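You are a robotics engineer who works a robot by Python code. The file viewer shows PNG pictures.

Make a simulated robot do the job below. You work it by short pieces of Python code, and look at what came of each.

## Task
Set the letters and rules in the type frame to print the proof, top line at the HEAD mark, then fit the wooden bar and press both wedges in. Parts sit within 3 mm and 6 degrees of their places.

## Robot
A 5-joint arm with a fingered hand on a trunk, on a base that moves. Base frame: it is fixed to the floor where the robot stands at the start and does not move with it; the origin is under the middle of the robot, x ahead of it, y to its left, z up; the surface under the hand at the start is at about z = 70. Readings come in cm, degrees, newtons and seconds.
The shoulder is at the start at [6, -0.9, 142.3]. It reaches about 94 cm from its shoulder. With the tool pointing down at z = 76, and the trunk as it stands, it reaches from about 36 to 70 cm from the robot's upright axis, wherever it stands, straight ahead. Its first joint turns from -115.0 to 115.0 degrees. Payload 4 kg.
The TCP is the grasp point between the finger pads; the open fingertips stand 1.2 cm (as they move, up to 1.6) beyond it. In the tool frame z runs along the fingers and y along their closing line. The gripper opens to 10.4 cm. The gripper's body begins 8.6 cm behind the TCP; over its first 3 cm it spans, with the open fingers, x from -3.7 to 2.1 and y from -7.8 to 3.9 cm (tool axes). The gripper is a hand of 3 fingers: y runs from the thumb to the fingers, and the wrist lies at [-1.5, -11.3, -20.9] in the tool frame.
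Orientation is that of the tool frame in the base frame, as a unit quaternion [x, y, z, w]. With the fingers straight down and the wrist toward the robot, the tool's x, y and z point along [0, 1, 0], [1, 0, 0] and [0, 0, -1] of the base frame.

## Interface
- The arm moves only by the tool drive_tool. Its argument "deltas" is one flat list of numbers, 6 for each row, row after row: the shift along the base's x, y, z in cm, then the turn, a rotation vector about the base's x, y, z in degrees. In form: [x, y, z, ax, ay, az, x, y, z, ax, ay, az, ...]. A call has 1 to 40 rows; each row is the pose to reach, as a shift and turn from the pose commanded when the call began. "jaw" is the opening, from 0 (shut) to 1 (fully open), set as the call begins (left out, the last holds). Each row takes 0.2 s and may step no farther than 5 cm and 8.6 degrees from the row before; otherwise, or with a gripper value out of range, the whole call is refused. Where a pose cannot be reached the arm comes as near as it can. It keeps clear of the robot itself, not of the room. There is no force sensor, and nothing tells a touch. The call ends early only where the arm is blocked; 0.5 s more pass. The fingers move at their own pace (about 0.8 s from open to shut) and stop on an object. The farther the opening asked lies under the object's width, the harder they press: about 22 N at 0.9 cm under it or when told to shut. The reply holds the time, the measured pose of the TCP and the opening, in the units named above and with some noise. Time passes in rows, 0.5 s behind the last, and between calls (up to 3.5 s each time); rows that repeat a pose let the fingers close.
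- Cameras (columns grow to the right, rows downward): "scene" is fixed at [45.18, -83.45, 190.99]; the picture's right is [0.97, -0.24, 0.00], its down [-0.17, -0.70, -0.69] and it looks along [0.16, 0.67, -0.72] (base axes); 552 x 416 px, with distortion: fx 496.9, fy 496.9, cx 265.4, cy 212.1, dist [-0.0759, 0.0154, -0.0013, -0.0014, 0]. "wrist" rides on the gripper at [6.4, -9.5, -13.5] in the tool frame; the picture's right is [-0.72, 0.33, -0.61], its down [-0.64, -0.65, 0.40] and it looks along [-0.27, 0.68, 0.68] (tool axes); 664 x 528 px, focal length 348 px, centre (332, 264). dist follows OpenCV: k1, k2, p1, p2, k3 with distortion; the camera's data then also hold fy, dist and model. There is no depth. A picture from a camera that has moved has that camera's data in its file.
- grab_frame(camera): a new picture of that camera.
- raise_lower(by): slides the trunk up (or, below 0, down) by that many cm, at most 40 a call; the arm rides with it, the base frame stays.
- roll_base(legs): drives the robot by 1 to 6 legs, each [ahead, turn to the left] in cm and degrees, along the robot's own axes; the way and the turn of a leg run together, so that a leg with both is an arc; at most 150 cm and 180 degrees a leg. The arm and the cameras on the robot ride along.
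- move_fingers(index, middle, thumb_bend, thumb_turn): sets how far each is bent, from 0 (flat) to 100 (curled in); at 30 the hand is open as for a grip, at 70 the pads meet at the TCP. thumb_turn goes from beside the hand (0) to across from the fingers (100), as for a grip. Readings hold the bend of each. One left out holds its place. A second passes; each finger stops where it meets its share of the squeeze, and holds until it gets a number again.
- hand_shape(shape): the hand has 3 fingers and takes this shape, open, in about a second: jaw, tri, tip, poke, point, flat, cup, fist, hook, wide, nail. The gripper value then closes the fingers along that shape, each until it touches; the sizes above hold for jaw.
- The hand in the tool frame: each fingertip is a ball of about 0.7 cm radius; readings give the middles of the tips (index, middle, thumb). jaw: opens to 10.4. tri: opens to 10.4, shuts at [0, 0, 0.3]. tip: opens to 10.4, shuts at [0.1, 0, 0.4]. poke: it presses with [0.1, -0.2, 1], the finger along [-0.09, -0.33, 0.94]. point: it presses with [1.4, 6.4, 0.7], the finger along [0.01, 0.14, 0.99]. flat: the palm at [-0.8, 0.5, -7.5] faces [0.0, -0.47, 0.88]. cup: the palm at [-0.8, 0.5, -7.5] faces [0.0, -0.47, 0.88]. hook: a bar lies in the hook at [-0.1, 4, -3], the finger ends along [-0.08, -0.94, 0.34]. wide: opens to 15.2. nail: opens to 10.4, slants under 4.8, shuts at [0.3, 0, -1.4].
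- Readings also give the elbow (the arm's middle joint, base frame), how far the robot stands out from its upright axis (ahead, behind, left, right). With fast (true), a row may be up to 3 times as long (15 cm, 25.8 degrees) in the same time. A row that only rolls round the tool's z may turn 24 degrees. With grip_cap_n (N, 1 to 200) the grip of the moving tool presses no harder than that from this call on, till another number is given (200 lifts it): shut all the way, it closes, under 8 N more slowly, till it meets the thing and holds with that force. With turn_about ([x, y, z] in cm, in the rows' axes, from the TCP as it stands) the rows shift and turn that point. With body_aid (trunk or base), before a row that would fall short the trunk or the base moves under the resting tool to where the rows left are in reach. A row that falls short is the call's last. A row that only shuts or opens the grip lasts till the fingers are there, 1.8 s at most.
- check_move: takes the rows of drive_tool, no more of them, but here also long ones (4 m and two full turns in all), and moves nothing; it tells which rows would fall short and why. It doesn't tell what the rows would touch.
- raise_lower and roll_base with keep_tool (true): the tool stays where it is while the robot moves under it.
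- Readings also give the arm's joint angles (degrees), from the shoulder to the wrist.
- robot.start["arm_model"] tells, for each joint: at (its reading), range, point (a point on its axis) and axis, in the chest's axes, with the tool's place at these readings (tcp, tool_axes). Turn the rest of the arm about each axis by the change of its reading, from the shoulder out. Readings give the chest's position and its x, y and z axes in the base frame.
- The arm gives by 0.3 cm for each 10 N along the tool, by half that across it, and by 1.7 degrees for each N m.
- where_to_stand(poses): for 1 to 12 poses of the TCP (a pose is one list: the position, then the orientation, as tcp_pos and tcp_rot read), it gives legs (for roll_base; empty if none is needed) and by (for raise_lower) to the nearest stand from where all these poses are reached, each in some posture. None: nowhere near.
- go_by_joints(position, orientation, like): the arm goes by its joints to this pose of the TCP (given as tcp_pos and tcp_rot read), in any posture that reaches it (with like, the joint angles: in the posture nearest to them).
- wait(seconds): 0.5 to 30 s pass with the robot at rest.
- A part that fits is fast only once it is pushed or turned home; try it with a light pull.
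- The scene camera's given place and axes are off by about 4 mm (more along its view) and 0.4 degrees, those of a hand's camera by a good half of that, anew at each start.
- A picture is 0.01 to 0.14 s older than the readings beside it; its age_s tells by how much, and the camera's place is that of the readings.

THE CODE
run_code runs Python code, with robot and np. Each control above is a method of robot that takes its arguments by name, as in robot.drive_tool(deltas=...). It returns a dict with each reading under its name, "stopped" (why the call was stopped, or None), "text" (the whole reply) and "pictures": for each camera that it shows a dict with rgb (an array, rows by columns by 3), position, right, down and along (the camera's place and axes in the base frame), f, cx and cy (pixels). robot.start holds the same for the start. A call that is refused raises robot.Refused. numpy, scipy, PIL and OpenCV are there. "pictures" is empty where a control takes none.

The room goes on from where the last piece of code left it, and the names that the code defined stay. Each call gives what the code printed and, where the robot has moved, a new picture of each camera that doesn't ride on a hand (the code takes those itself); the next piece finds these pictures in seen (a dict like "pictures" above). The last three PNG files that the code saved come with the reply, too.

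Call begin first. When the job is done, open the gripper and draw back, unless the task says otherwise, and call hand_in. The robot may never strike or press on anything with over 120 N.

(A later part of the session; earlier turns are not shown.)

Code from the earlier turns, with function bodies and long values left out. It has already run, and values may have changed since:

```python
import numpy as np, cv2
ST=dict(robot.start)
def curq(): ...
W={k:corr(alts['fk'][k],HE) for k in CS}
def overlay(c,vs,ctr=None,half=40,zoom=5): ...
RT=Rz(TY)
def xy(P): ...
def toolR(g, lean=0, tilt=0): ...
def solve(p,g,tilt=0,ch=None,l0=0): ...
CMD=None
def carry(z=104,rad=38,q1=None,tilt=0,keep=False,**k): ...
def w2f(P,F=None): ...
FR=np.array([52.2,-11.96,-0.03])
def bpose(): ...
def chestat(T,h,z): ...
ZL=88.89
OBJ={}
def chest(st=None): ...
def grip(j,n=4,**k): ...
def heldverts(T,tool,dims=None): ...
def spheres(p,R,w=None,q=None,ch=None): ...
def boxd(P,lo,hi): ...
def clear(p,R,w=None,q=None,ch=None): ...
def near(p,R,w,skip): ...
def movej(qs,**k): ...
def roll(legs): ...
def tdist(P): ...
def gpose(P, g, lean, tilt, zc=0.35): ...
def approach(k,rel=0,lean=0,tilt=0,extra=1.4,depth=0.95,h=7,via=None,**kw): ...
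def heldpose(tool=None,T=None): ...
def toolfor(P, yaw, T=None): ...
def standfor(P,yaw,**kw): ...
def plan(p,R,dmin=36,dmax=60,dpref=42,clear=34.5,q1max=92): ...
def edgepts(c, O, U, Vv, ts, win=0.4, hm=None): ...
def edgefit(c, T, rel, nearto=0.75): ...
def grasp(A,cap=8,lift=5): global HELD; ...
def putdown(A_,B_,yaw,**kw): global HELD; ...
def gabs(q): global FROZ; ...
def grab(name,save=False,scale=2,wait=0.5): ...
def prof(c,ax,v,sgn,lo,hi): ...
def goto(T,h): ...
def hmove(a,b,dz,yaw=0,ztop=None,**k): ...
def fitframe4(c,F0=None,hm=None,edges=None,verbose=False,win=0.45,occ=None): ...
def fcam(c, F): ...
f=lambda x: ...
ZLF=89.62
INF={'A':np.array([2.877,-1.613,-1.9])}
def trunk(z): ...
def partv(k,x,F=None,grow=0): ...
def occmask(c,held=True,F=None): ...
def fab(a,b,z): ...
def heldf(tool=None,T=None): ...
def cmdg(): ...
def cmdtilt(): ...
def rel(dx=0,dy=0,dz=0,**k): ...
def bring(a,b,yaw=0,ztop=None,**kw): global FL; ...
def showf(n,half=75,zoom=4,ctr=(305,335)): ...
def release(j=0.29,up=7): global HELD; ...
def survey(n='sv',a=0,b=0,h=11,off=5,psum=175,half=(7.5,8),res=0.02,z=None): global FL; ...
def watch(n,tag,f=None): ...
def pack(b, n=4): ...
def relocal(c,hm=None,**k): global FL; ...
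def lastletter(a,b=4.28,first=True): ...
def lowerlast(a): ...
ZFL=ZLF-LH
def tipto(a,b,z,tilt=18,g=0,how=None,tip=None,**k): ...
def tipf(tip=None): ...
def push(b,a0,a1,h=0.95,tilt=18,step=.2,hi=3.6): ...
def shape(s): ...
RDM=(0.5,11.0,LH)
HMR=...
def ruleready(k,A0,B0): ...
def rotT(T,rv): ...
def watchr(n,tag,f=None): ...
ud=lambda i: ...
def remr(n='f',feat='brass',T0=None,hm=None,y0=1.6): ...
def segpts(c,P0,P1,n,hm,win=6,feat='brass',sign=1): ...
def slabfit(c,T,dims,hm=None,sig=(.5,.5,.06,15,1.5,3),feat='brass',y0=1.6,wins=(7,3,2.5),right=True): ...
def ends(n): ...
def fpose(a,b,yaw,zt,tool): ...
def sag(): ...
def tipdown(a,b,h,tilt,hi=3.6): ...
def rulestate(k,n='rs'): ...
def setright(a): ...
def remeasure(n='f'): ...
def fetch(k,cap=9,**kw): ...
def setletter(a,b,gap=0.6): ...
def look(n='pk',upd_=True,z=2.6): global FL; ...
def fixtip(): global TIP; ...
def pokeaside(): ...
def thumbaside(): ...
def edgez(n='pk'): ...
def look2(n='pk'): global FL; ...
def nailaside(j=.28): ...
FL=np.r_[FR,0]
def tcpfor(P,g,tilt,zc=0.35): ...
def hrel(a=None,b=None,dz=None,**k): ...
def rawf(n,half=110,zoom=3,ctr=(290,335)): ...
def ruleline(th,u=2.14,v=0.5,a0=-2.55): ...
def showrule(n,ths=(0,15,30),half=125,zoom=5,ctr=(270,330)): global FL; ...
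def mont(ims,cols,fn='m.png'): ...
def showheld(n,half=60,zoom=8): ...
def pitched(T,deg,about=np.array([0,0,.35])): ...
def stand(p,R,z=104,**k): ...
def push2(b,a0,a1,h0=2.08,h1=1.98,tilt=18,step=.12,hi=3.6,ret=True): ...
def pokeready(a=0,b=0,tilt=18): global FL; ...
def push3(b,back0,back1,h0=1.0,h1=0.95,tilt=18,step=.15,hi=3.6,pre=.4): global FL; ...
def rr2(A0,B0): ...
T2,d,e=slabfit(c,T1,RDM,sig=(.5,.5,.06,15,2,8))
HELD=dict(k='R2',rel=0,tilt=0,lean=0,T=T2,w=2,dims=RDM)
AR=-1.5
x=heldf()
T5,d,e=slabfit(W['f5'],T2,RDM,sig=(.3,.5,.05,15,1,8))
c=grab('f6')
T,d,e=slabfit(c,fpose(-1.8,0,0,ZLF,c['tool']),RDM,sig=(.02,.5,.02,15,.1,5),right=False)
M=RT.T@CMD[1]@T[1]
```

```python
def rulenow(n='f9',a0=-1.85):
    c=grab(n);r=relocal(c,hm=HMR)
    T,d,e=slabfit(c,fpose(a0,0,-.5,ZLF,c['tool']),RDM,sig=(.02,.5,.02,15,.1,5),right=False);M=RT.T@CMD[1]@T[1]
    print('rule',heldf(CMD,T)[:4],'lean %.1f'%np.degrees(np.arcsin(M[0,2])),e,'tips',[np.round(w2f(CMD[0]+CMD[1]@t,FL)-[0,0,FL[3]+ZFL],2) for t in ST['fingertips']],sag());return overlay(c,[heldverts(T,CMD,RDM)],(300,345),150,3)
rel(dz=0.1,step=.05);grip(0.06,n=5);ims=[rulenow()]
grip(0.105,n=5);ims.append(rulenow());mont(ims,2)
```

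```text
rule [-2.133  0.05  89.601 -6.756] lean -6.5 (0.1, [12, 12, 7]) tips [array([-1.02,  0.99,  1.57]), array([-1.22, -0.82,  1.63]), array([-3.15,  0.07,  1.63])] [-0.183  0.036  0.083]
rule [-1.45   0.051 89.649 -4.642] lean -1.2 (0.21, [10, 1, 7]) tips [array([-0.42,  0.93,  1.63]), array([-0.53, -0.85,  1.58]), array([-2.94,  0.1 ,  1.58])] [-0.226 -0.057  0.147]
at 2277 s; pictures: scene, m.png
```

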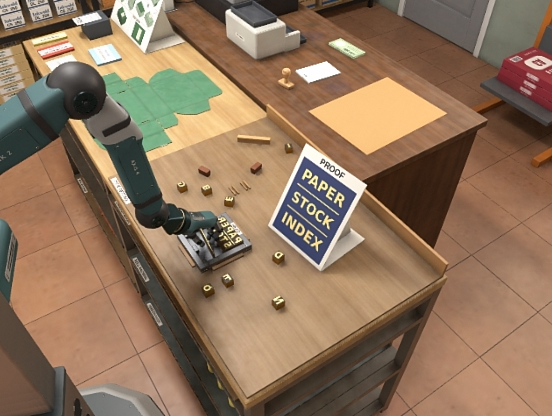

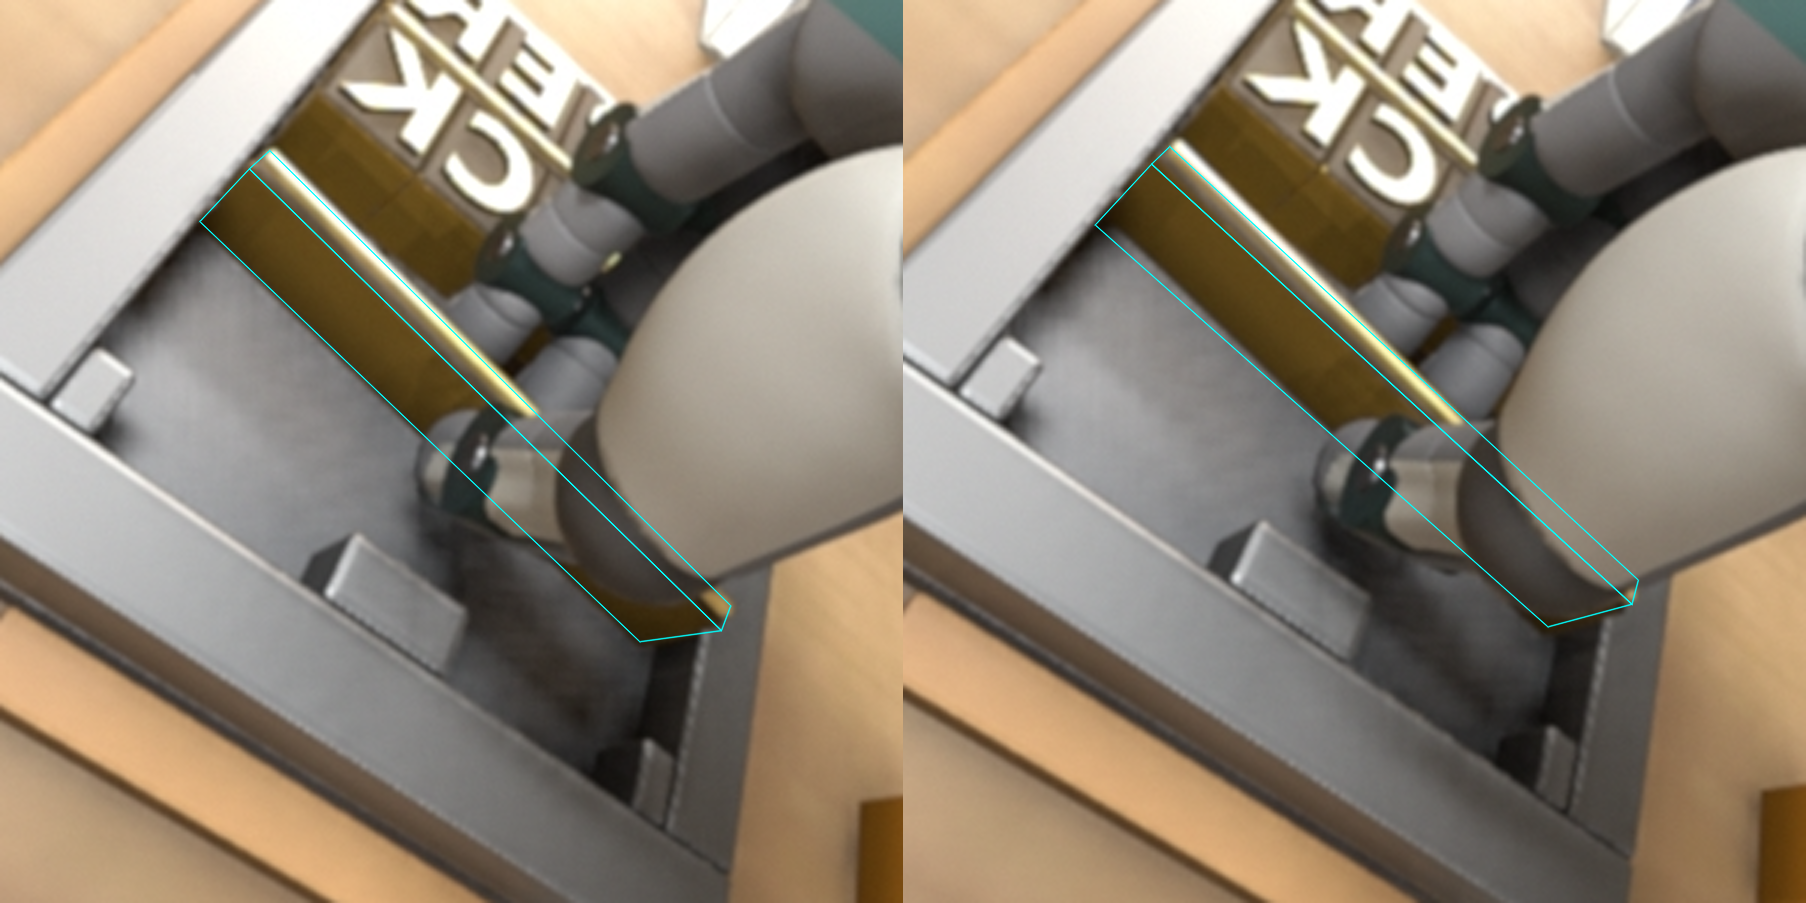

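```python
c=grab('f9');print(relocal(c,hm=HMR))
print(FL-np.r_[FR,0],sag(),ST['fingertips'])
FL=np.r_[FR,0]+[0.25,-0.05,0.1,-0.15]
for a0,yw in((-1.9,-6.5),(-2.1,-6.5)):
    T,d,e=slabfit(c,fpose(a0,0,yw,ZLF,c['tool']),RDM,sig=(.02,.5,.02,15,.1,5),right=False);M=RT.T@CMD[1]@T[1]
    print('rule',heldf(CMD,T)[:4],'lean %.1f'%np.degrees(np.arcsin(M[0,2])),e,'in tool',T[0])
print([np.round(w2f(CMD[0]+CMD[1]@t,FL)-[0,0,FL[3]+ZFL],2) for t in ST['fingertips']])
mont([overlay(c,[heldverts(T,CMD,RDM)]+[partv('K',INF['K'])],(300,345),150,3),rawf('f9',75,6,(300,345))],2)
```

```text
(array([-0.14 , -0.131,  0.074, -0.195]), (11, 26, 0.011))
[-0.14  -0.131  0.074 -0.195] [-0.229  0.036  0.147] [[0.92, 1.19, 0.38], [-0.86, 1.08, 0.48], [0.09, -1.32, 0.25]]
rule [-1.955 -0.025 89.617 -6.841] lean -6.4 (0.14, [11, 12, 7]) in tool [ 0.014  0.092 -0.264]
rule [-1.967 -0.025 89.63  -6.842] lean -6.5 (0.13, [11, 12, 7]) in tool [ 0.014  0.081 -0.278]
[array([-0.82,  0.89,  1.58]), array([-0.92, -0.89,  1.46]), array([-3.33,  0.06,  1.53])]
at 2278 s; pictures: scene, m.png
```

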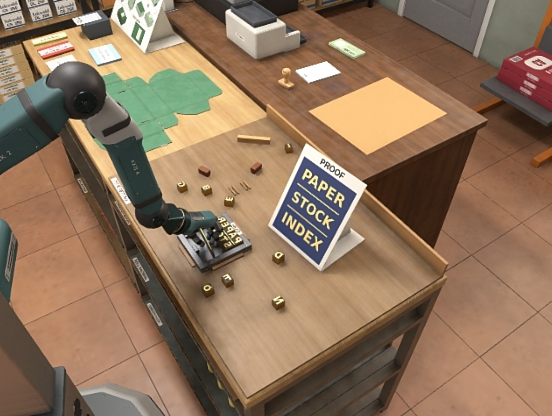

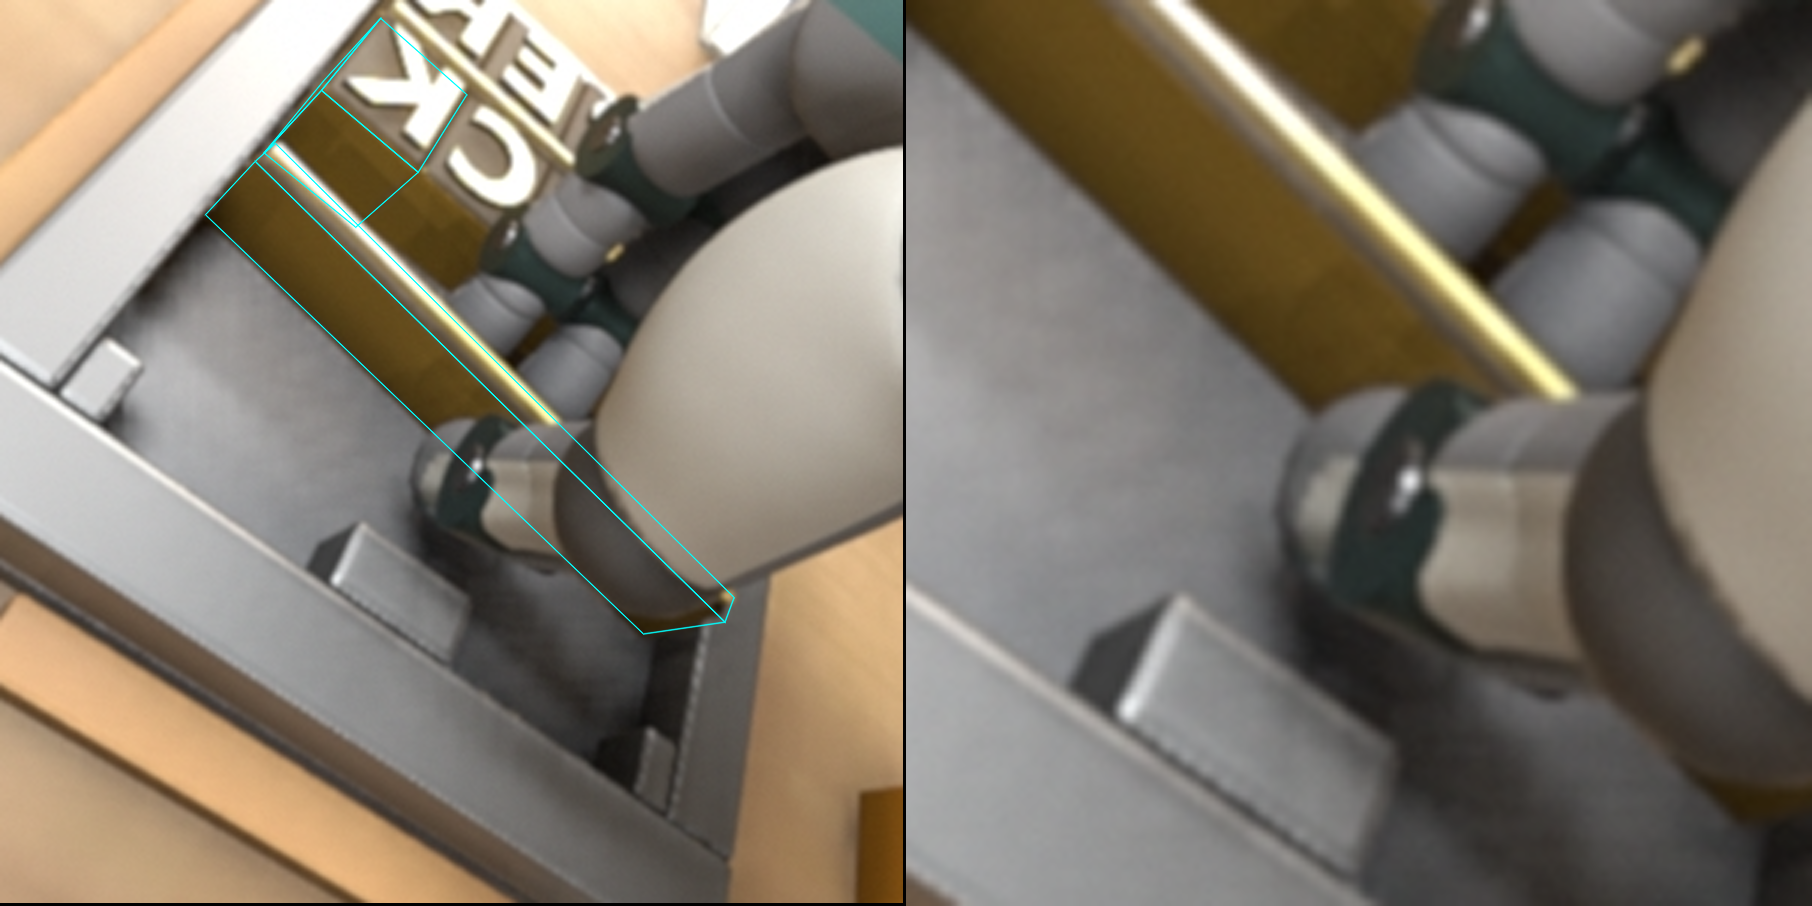

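```python
rel(dz=0.6,step=.1);c=grab('f9');T,d,e=slabfit(c,fpose(-1.96,0,-6.8,ZLF,c['tool']),RDM,sig=(.02,.5,.02,15,.1,5),right=False);M=RT.T@CMD[1]@T[1]
print('rule',heldf(CMD,T)[:4],'lean %.1f'%np.degrees(np.arcsin(M[0,2])),e,sag());im=overlay(c,[heldverts(T,CMD,RDM)],(300,345),130,3)
rel(dz=1.4,step=.15);rel(dz=6,step=1)
HELD=None;OBJ.pop('R2',None);INF['R2']=np.array([-1.96,0,-6.8]);grip(.6,n=4,grip_cap_n=200)
mont([survey(),im],2)
```

```text
rule [-2.211 -0.003 89.604 -7.076] lean -4.9 (0.13, [12, 12, 7]) [0.047 0.039 0.037]
frame [ 0.077 -0.019 -0.144 -0.003] (41, 37, 0.022)
at 2288 s; pictures: scene, m.png
```

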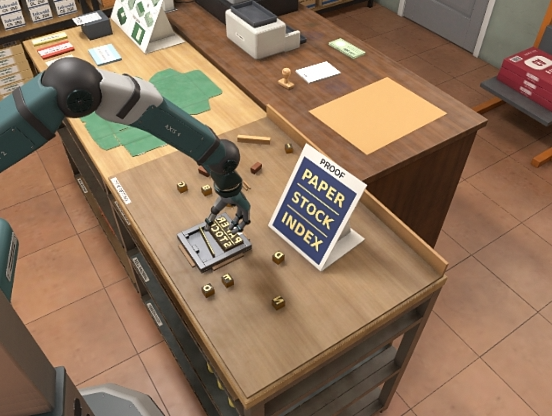

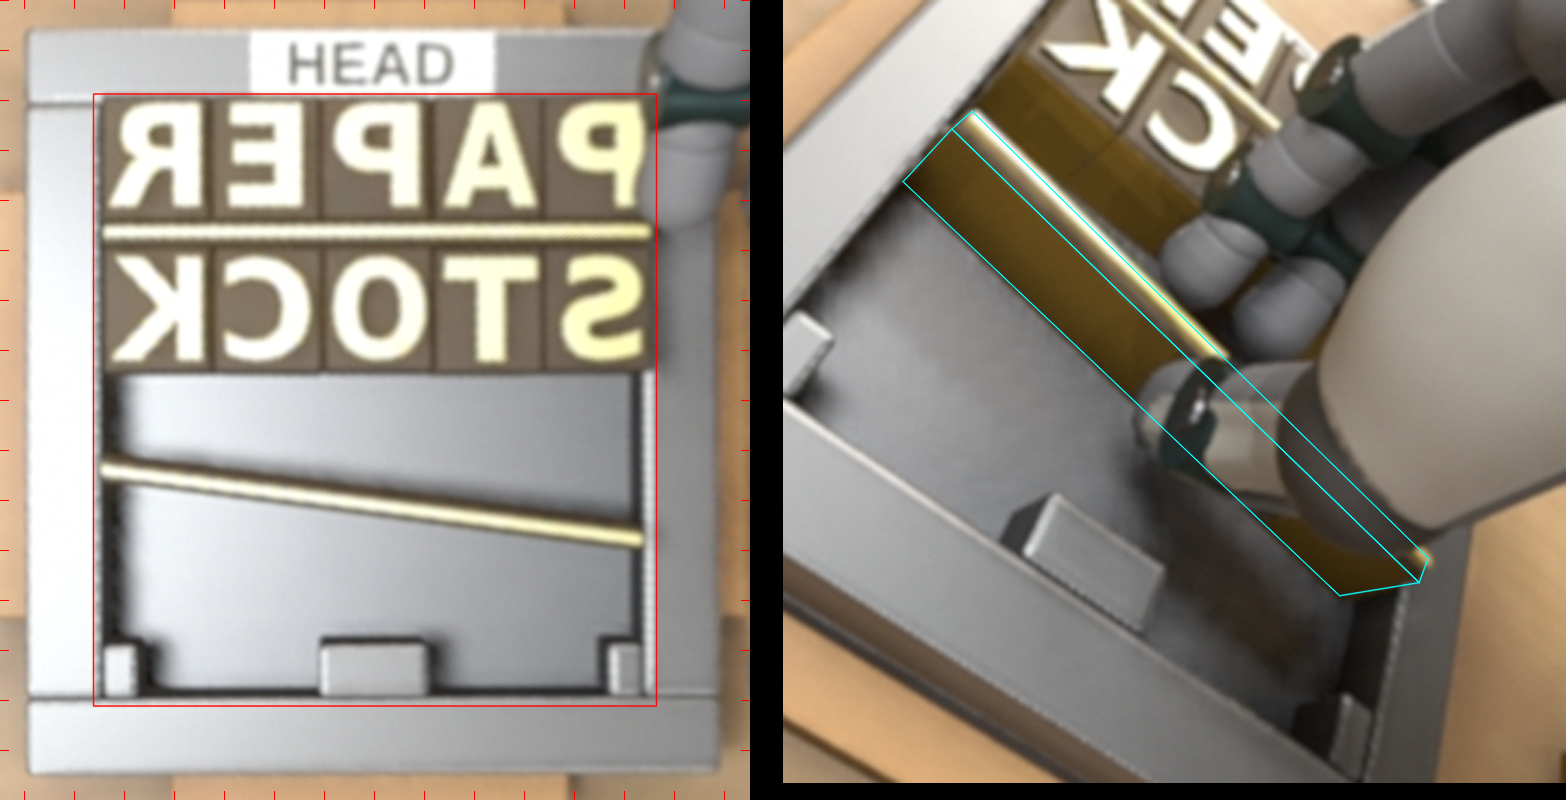

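```python
INF['R2']=np.array([-2.09,0,-7.3])
carry(104,47);shape('jaw');shape('tip')
x=OBJ['D']
for ln in(0,-5,-10):
    p,R_=gpose([x[0],x[1],ZL-.8],x[2]+90,ln,0);pl=plan(p,R_);ch=chestat(pl[1],pl[2],chest()[0][2]);q,l,e=solve(p,x[2]+90,0,ch)
    print(ln,pl,clear(p,R_,3.6,q,ch),near(p,R_,3.6,'D'),plan(xy(fab(-3,-1,ZLF-1)),toolR(90,ln,0),dmax=66))
```

```text
jaw [[0.72, 5.87, 0.34], [-1.08, 5.92, 0.44], [0.03, -5.82, 0.21]] [30.0, 30.0, 34.0, 97.0]
tip [[0.09, 5.69, 0.28], [-0.86, -0.41, -4.66], [0.03, -5.82, 0.21]] [31.0, 93.0, 34.0, 98.0]
0 (np.float64(15.159692421005358), array([ 83.945, -89.001]), np.float64(140.0), np.float64(49.5)) {'card': 5.08, 'lip': 27.17} {} (np.float64(20.024435965599185), array([ 54.644, -89.412]), np.float64(130.0), np.float64(60.5))
-5 (np.float64(14.039863715148604), array([ 76.409, -89.439]), np.float64(140.0), np.float64(48.5)) {'card': 5.08, 'lip': 28.42} {} (np.float64(19.479799170358206), array([ 45.449, -89.33 ]), np.float64(125.0), np.float64(60.5))
-10 (np.float64(12.868341773752372), array([ 68.852, -89.095]), np.float64(135.0), np.float64(47.0)) {'card': 5.08, 'lip': 29.64} {} (np.float64(19.420834504994254), array([ 36.322, -89.441]), np.float64(120.0), np.float64(61.5))
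at 2304 s; pictures: scene
```

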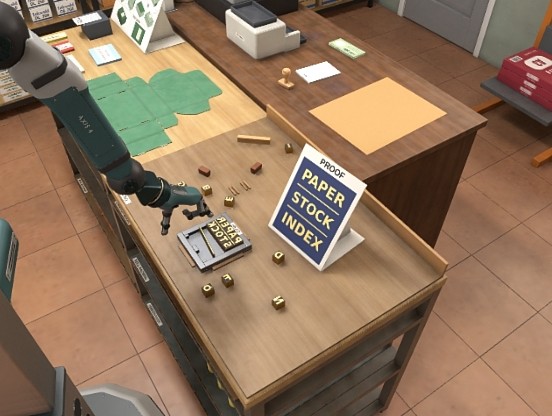

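```python
A_=approach('D',rel=90,depth=0.8,extra=1.5)
XOFF=-0.18
try: ims=grasp(A_,cap=10)
finally: XOFF=0
print(HELD['T'][0],heldpose(),ST['fingertips'],ST['grip_width'],bpose())
mont(ims,2)
```

```text
clear {'card': 5.07, 'lip': 27.17} {}
going higher
seen D [ 63.695 -26.096  15.233] moved [-0.079  0.21   1.831] fit 10.7
lean -0.4 width 1.76 1.76 open [-0.002  0.046  0.169] shut [-0.136  0.012  0.969] lifted [-0.009  0.023  0.027] fits [0.004 0.003 0.007]
[ 0.255 -0.147 -0.452] [ 63.8   -26.279  93.89   14.842   0.   ] [[0.02, 1.46, 0.4], [-0.85, -0.28, -5.72], [-0.02, -1.82, 0.27]] 1.76 [ 84.021 -88.974 141.633]
at 2356 s; pictures: scene, m.png
```

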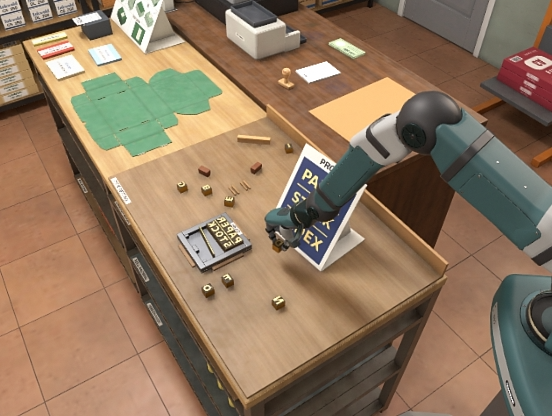

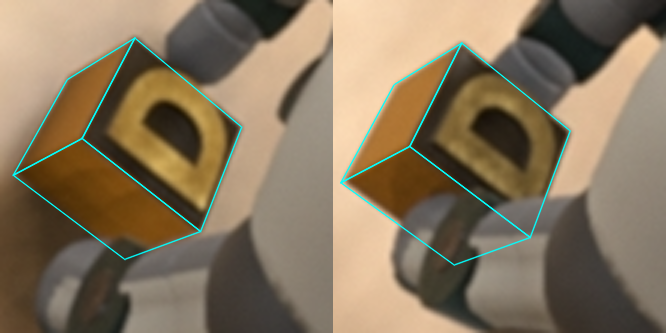

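```python
VERB=True
bring(-4.3,-2.6,dmax=63);print(bpose(),curq(),sag())
remeasure('f0');hrel(-4.3,-2.6,2.7,step=.5);remeasure('f1');print(sag())
mont([showf('f1',120,4,(300,335)),rawf('f1',120,4,(300,335))],2)
```

```text
going higher
stand [-0.01 61.06]
lean -0.3 picked with -0.4
[ 52.849 -89.778 152.193] [63.9 75.9 59.8  7.3 -0.8] [0.039 0.079 0.106]
f0 in hand [ 0.16   0.14  -1.029] frame [ 0.083 -0.091  0.063 -0.026] (27, 18, 0.008) -> part [-4.526 -2.344 93.646 -1.063  0.066]
f1 in hand [0.003 0.002 0.185] frame [ 0.149 -0.142  0.11  -0.035] (27, 15, 0.008) -> part [-4.371 -2.543 92.328 -0.923  0.086]
[-0.06   0.129  0.104]
at 2391 s; pictures: scene, m.png
```

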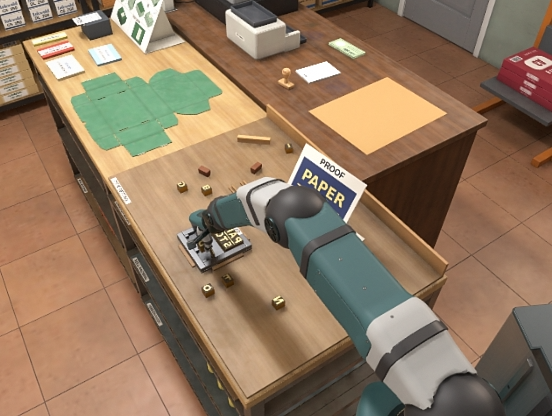

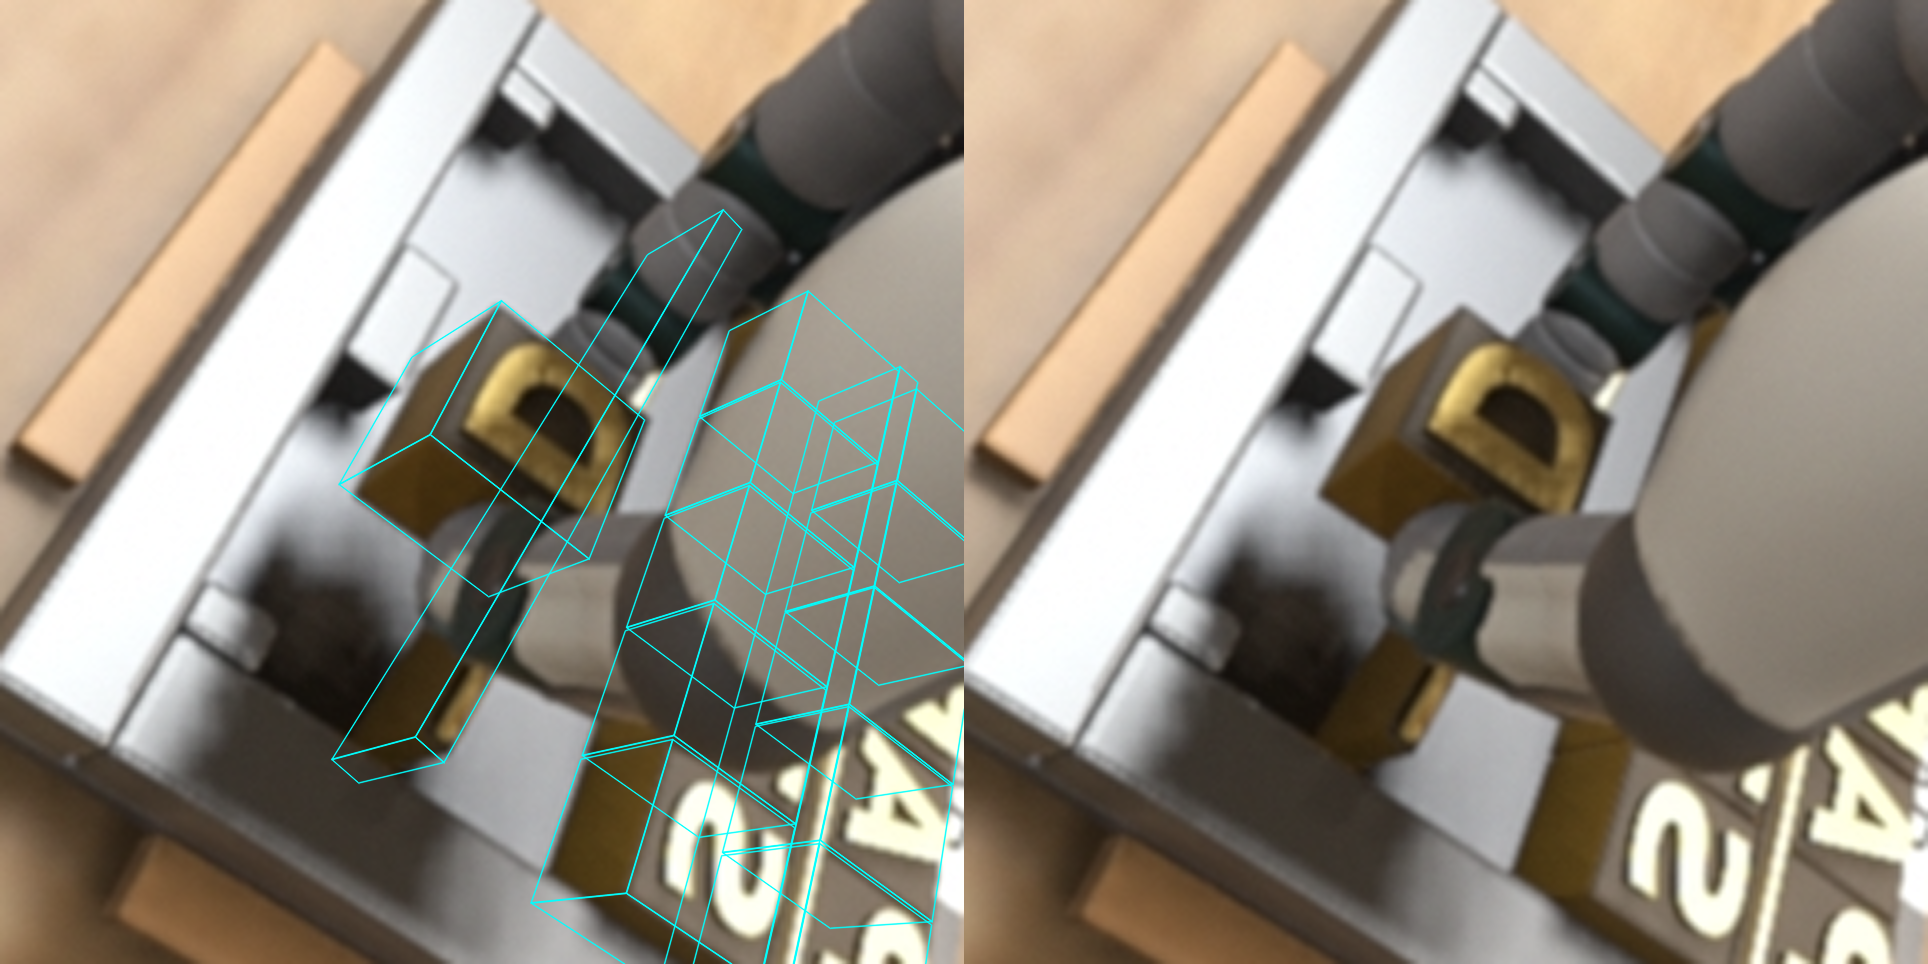

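```python
TD=(np.array([0.255,0.013,-0.452]),HELD['T'][1].copy());HELD['T']=TD
hrel(-5.3,-6.35,None,step=.4);hrel(None,None,1.27+.45,step=.2);c=grab('f2');print(relocal(c),heldf(),sag());ims=[showheld('f2')]
hrel(None,None,1.27-.08,step=.1);c=grab('f2');print(relocal(c),heldf(),sag());ims.append(showheld('f2'))
grip(0,n=4,grip_cap_n=18);rel(dz=1.4,step=.3);remeasure('f2');print(HELD['T'][0],ST['grip_width']);ims.append(showheld('f2'))
mont(ims,2)
```

```text
(array([ 0.06 , -0.142, -0.069,  0.075]), (26, 9, 0.017)) [-5.191 -6.364 91.23  -0.745  0.48 ] [0.01  0.136 0.101]
(array([ 0.06 , -0.058,  0.045,  0.03 ]), (26, 9, 0.014)) [-5.204 -6.438 90.855 -0.859  0.48 ] [0.008 0.05  0.104]
in-hand reading rejected [-0.076  0.315 -4.272] 0.020140727253422454
f2 in hand [-0.076  0.315 -4.272] frame [ 0.136 -0.166  0.099  0.033] (25, 9, 0.007) -> part [-5.287 -6.325 92.252 -0.913  0.48 ]
[ 0.255  0.013 -0.452] 1.32
at 2401 s; pictures: scene, m.png
```

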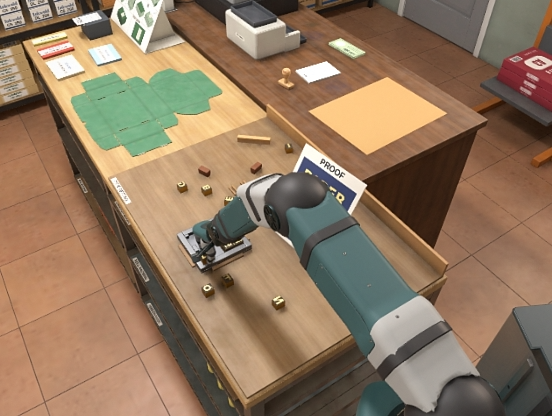

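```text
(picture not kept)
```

```python
c=grab('f2');T,d,e=edgefit(c,HELD['T'],90);print(d,e);T,d,e=edgefit(c,T,90);print(d,e,T[0],ST['fingertips'],ST['grip_width']);HELD['T']=T
print(relocal(c),heldf())
mont([showheld('f2'),rawf('f2',60,8,(305,335))],2)
```

```text
[-0.067  0.316 -5.378] 0.014919257320644946
[-0.003 -0.    -0.053] 0.015197181416539033 [ 0.571 -0.059 -0.454] [[0.2, 1.18, 0.39], [-0.76, -0.17, -5.9], [0.43, -1.65, 0.23]] 1.32
(array([ 0.133, -0.17 ,  0.094,  0.035]), (25, 8, 0.007)) [-5.6   -6.387 92.252 -6.338  0.48 ]
at 2401 s; pictures: scene, m.png
```

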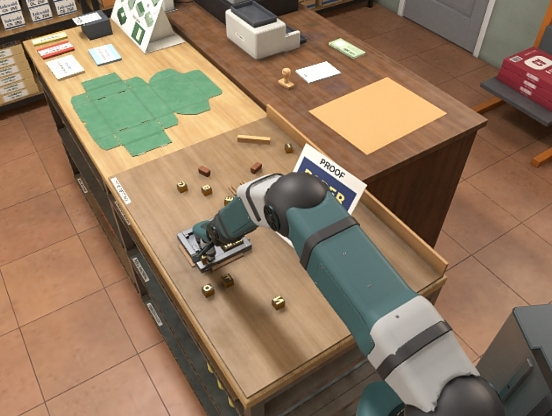

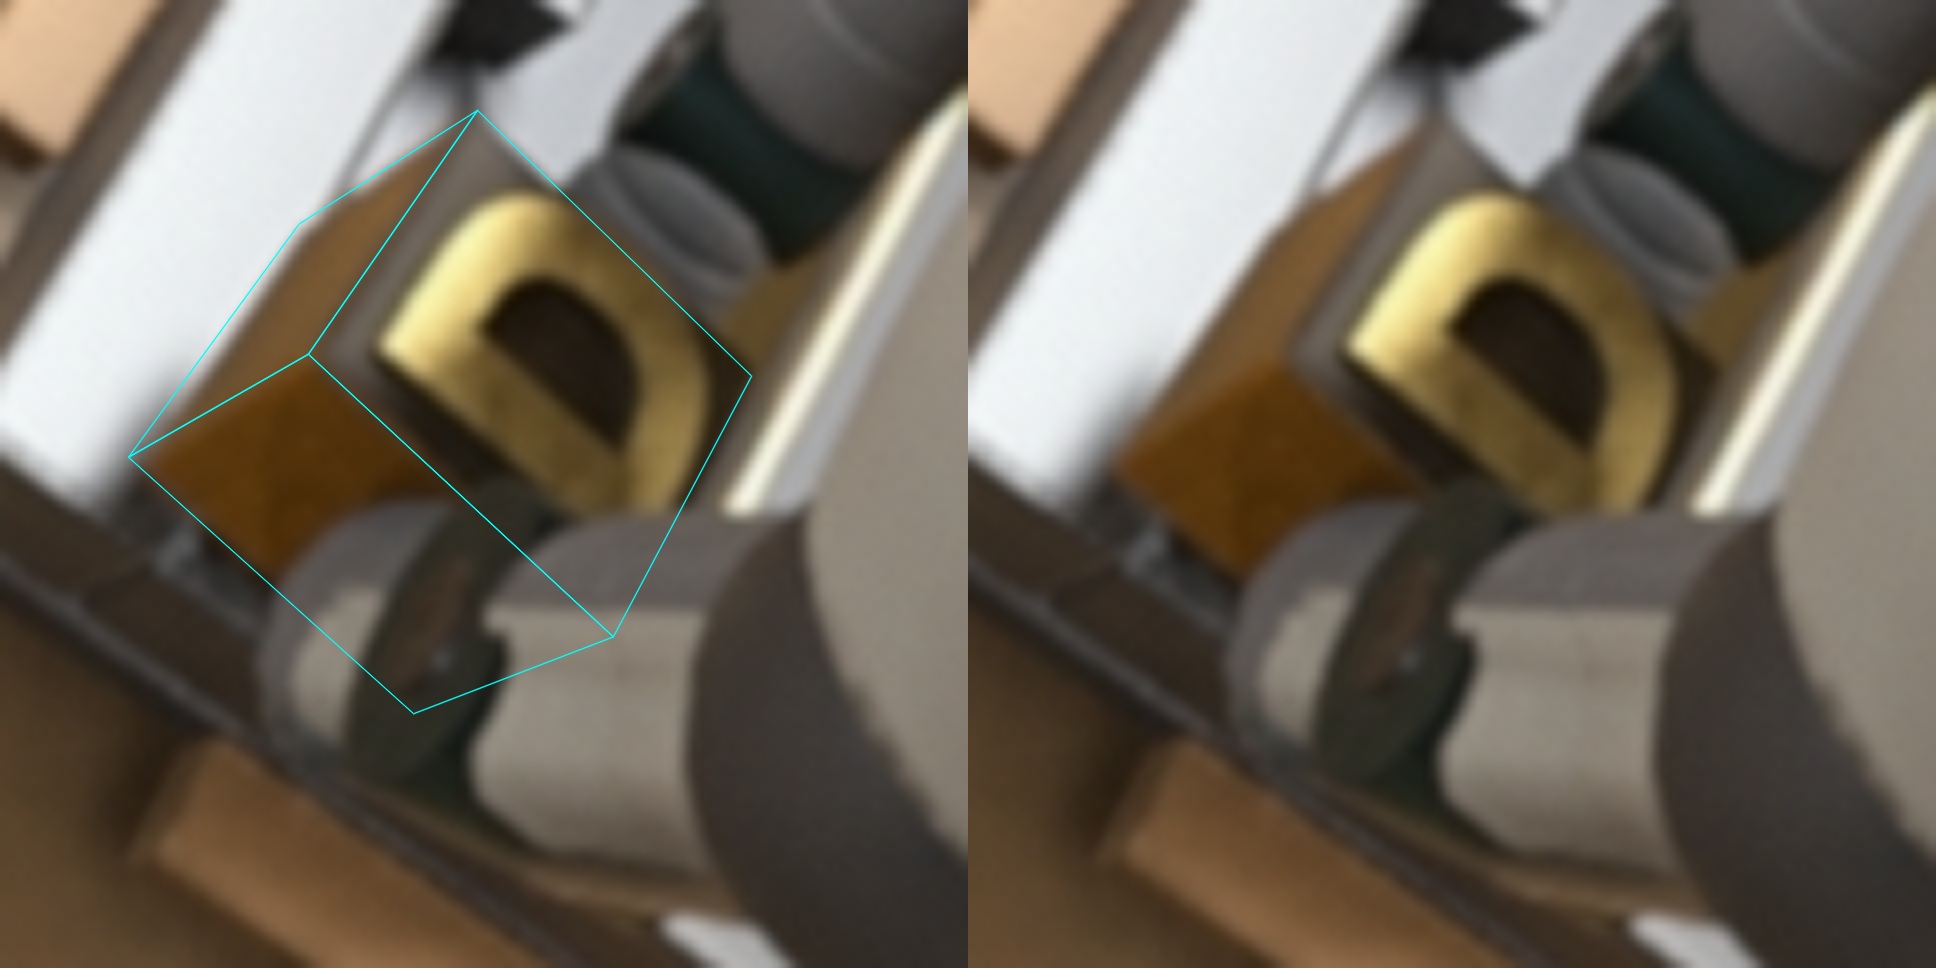

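```python
grip(0,n=4,grip_cap_n=12)
def remeasure(n='f',loose=False):
    c=grab(n);T1,d,e=edgefit(c,HELD['T'],HELD['rel']);r=relocal(c)
    if (np.abs(d[:2]).max()<.3 or loose) and abs(d[2])<7 and e<.04:HELD['T']=T1
    else:print('in-hand reading rejected',d,e)
    if VERB or n in('f3','f5','f6'):print(n,'in hand',d,'frame',*r,'-> part',heldf())
    return c
remeasure('f2',True);print(ST['fingertips'])
hrel(-4.5,-2.6,2.65,step=.3);remeasure('f2');print(ST['fingertips'],sag())
print([np.round(w2f(CMD[0]+CMD[1]@t,FL)-[0,0,FL[3]+ZFL],2) for t in ST['fingertips']])
mont([showheld('f2'),showf('f2',120,4,(300,335))],2)
```

```text
f2 in hand [-0.017 -0.11  -0.331] frame [ 0.132 -0.174  0.06   0.049] (25, 8, 0.008) -> part [-5.488 -6.415 92.237 -6.636  0.48 ]
[[0.14, 1.19, 0.4], [-0.76, -0.17, -5.9], [0.19, -1.78, 0.34]]
f2 in hand [-0.001 -0.061  4.224] frame [ 0.185 -0.056  0.287 -0.078] (27, 15, 0.007) -> part [-4.507 -2.708 92.393 -2.64   0.037]
[[-0.02, 1.34, 0.47], [-0.76, -0.17, -5.9], [0.11, -1.71, 0.32]] [-0.12   0.072  0.157]
[array([-4.04, -1.29,  3.99]), array([-3.39, -2.81, 10.37]), array([-4.25, -4.33,  4.14])]
at 2406 s; pictures: scene, m.png
```

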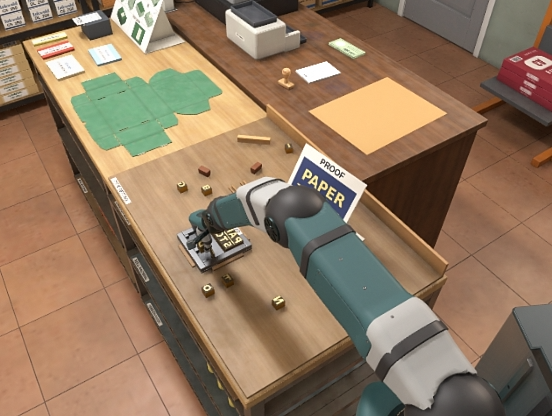

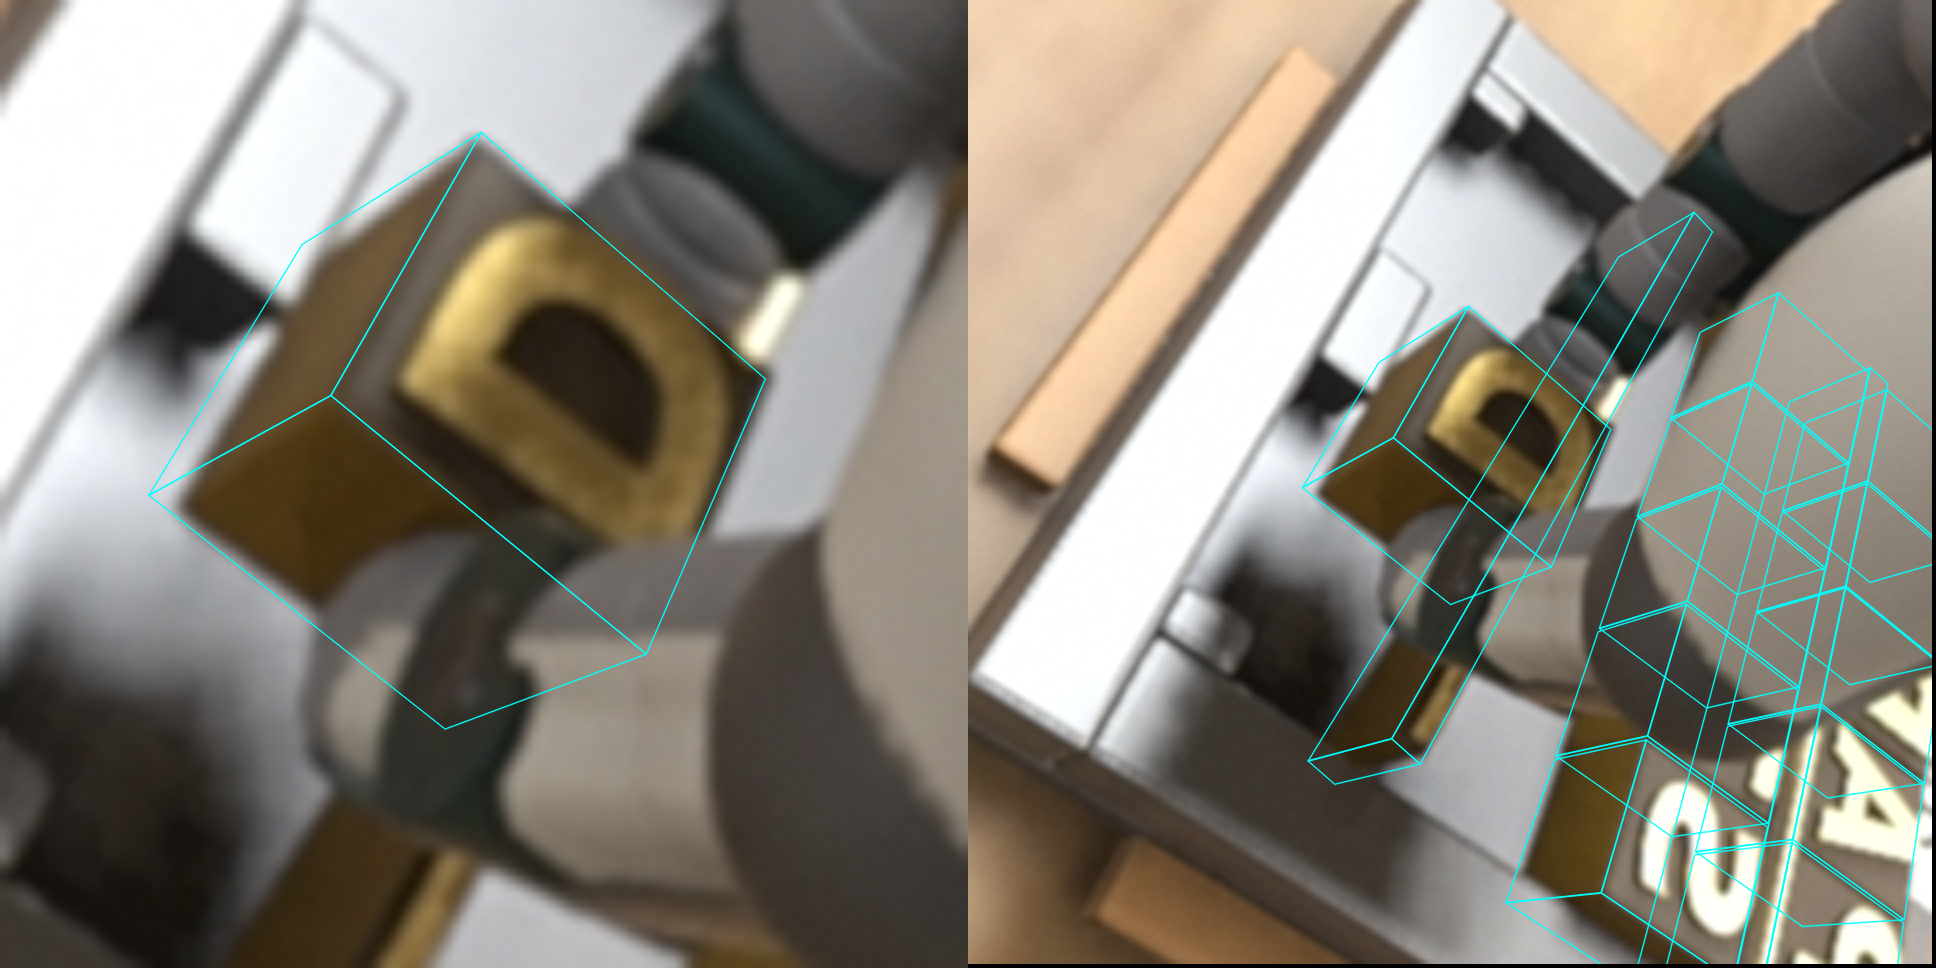

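```python
hrel(-4.66,-2.62,None,step=.1);hrel(None,None,1.5,step=.2);remeasure('f2');print(sag())
x=heldf();assert x[0]<-4.5
hrel(-4.62,-2.62,0.6,step=.2);remeasure('f3');print(sag());ims=[rawf('f3',120,4,(300,335))]
assert sag()[2]<.3
hrel(None,None,-0.03,step=.1);remeasure('f4');print(sag())
mont(ims+[showf('f4',120,4,(300,335))],2)
```

```text
f2 in hand [-0.008  0.005 -0.167] frame [ 0.145 -0.024  0.294  0.006] (23, 15, 0.007) -> part [-4.624 -2.659 91.036 -2.813  0.05 ]
[0.028 0.024 0.093]
f3 in hand [0.027 0.019 1.792] frame [ 0.135 -0.094  0.315  0.103] (23, 13, 0.006) -> part [-4.629 -2.52  90.123 -1.042  0.049]
[ 0.024  0.009 -0.061]
f4 in hand [ 0.01  -0.04  -0.656] frame [ 0.191 -0.15   0.277  0.086] (23, 13, 0.007) -> part [-4.643 -2.457 89.606 -1.661  0.049]
[-0.097  0.184  0.13 ]
at 2413 s; pictures: scene, m.png
```

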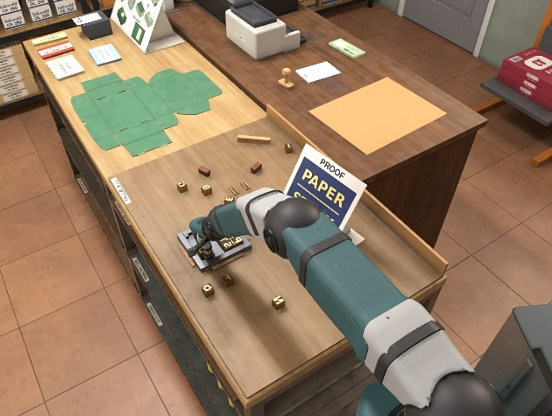

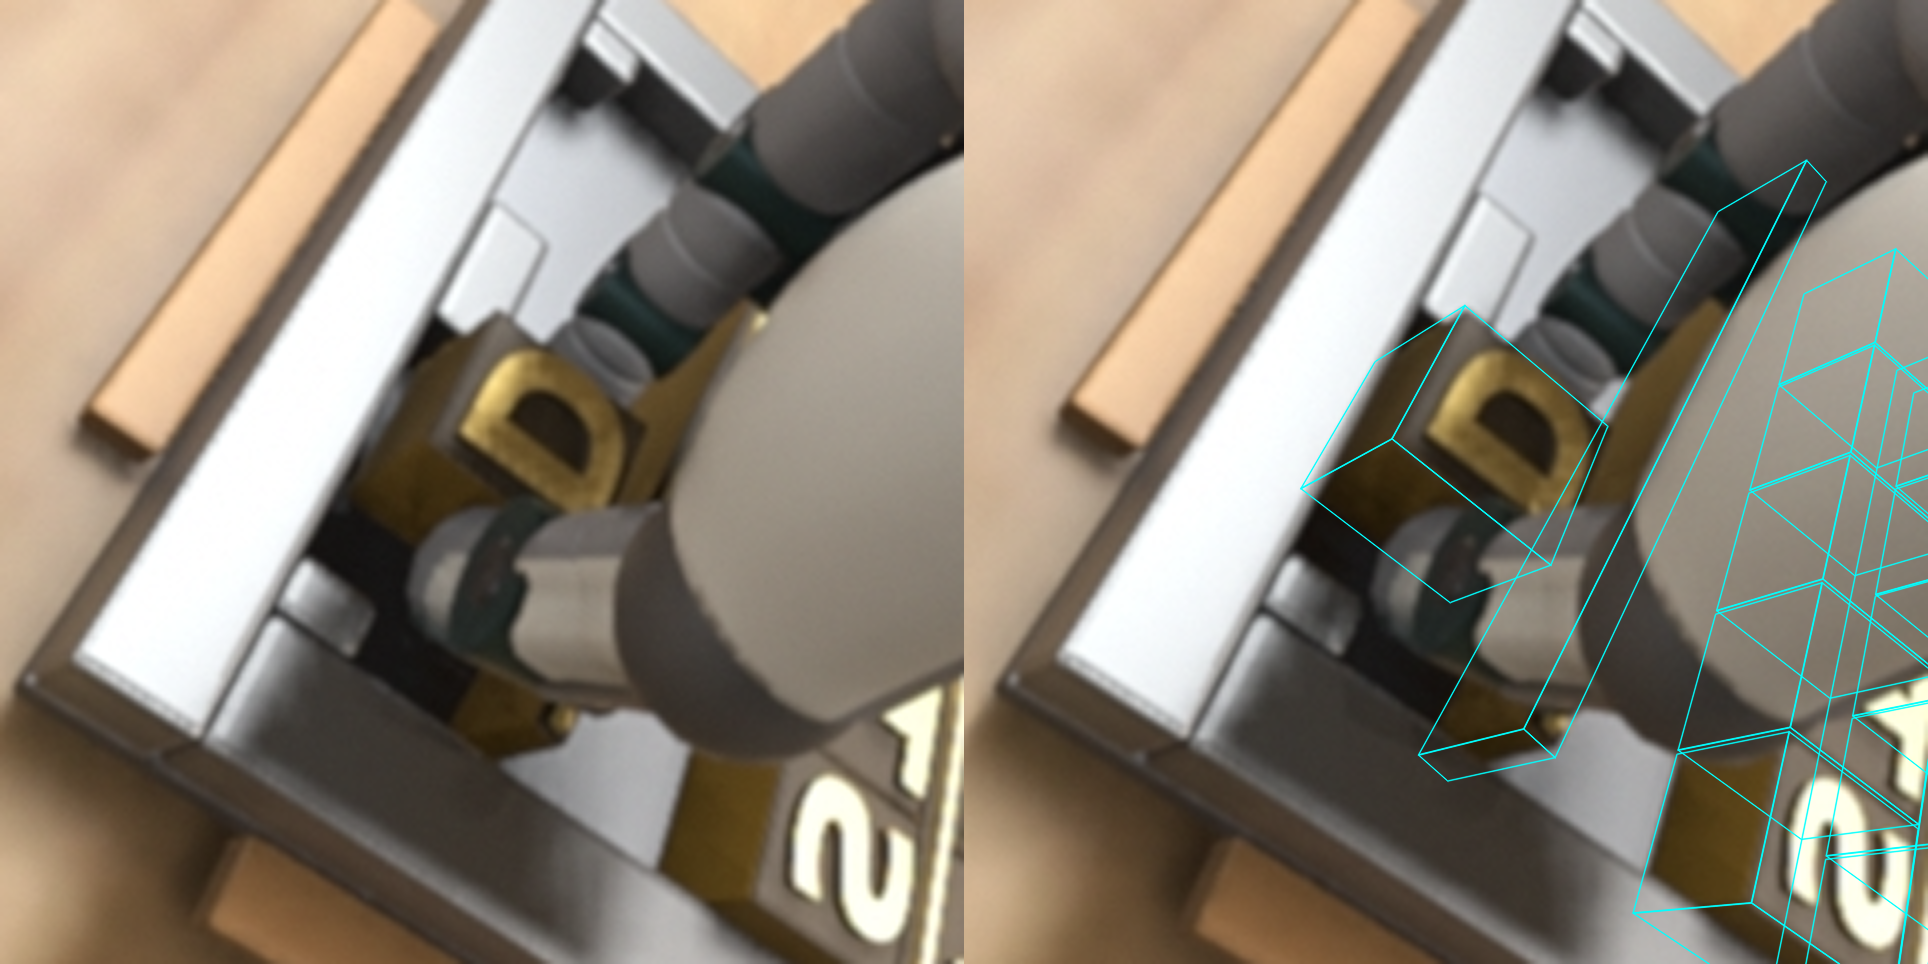

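```python
rel(dx=0.55,dz=-0.03,step=.1);remeasure('f5');print(sag());ims=[showf('f5',120,4,(300,335))]
rel(dx=0.5,step=.1);remeasure('f6');print(sag())
mont(ims+[showf('f6',120,4,(300,335))],2)
```

```text
f5 in hand [-0.07  -0.003  1.621] frame [ 0.173 -0.089  0.463  0.071] (24, 16, 0.005) -> part [-4.085 -2.577 89.589 -0.226  0.26 ]
[-0.001  0.018 -0.038]
f6 in hand [-0.013  0.025 -1.405] frame [ 0.165 -0.051  0.27  -0.063] (27, 17, 0.009) -> part [-3.595 -2.644 89.722 -1.437  0.541]
[-0.077  0.024  0.063]
at 2417 s; pictures: scene, m.png
```

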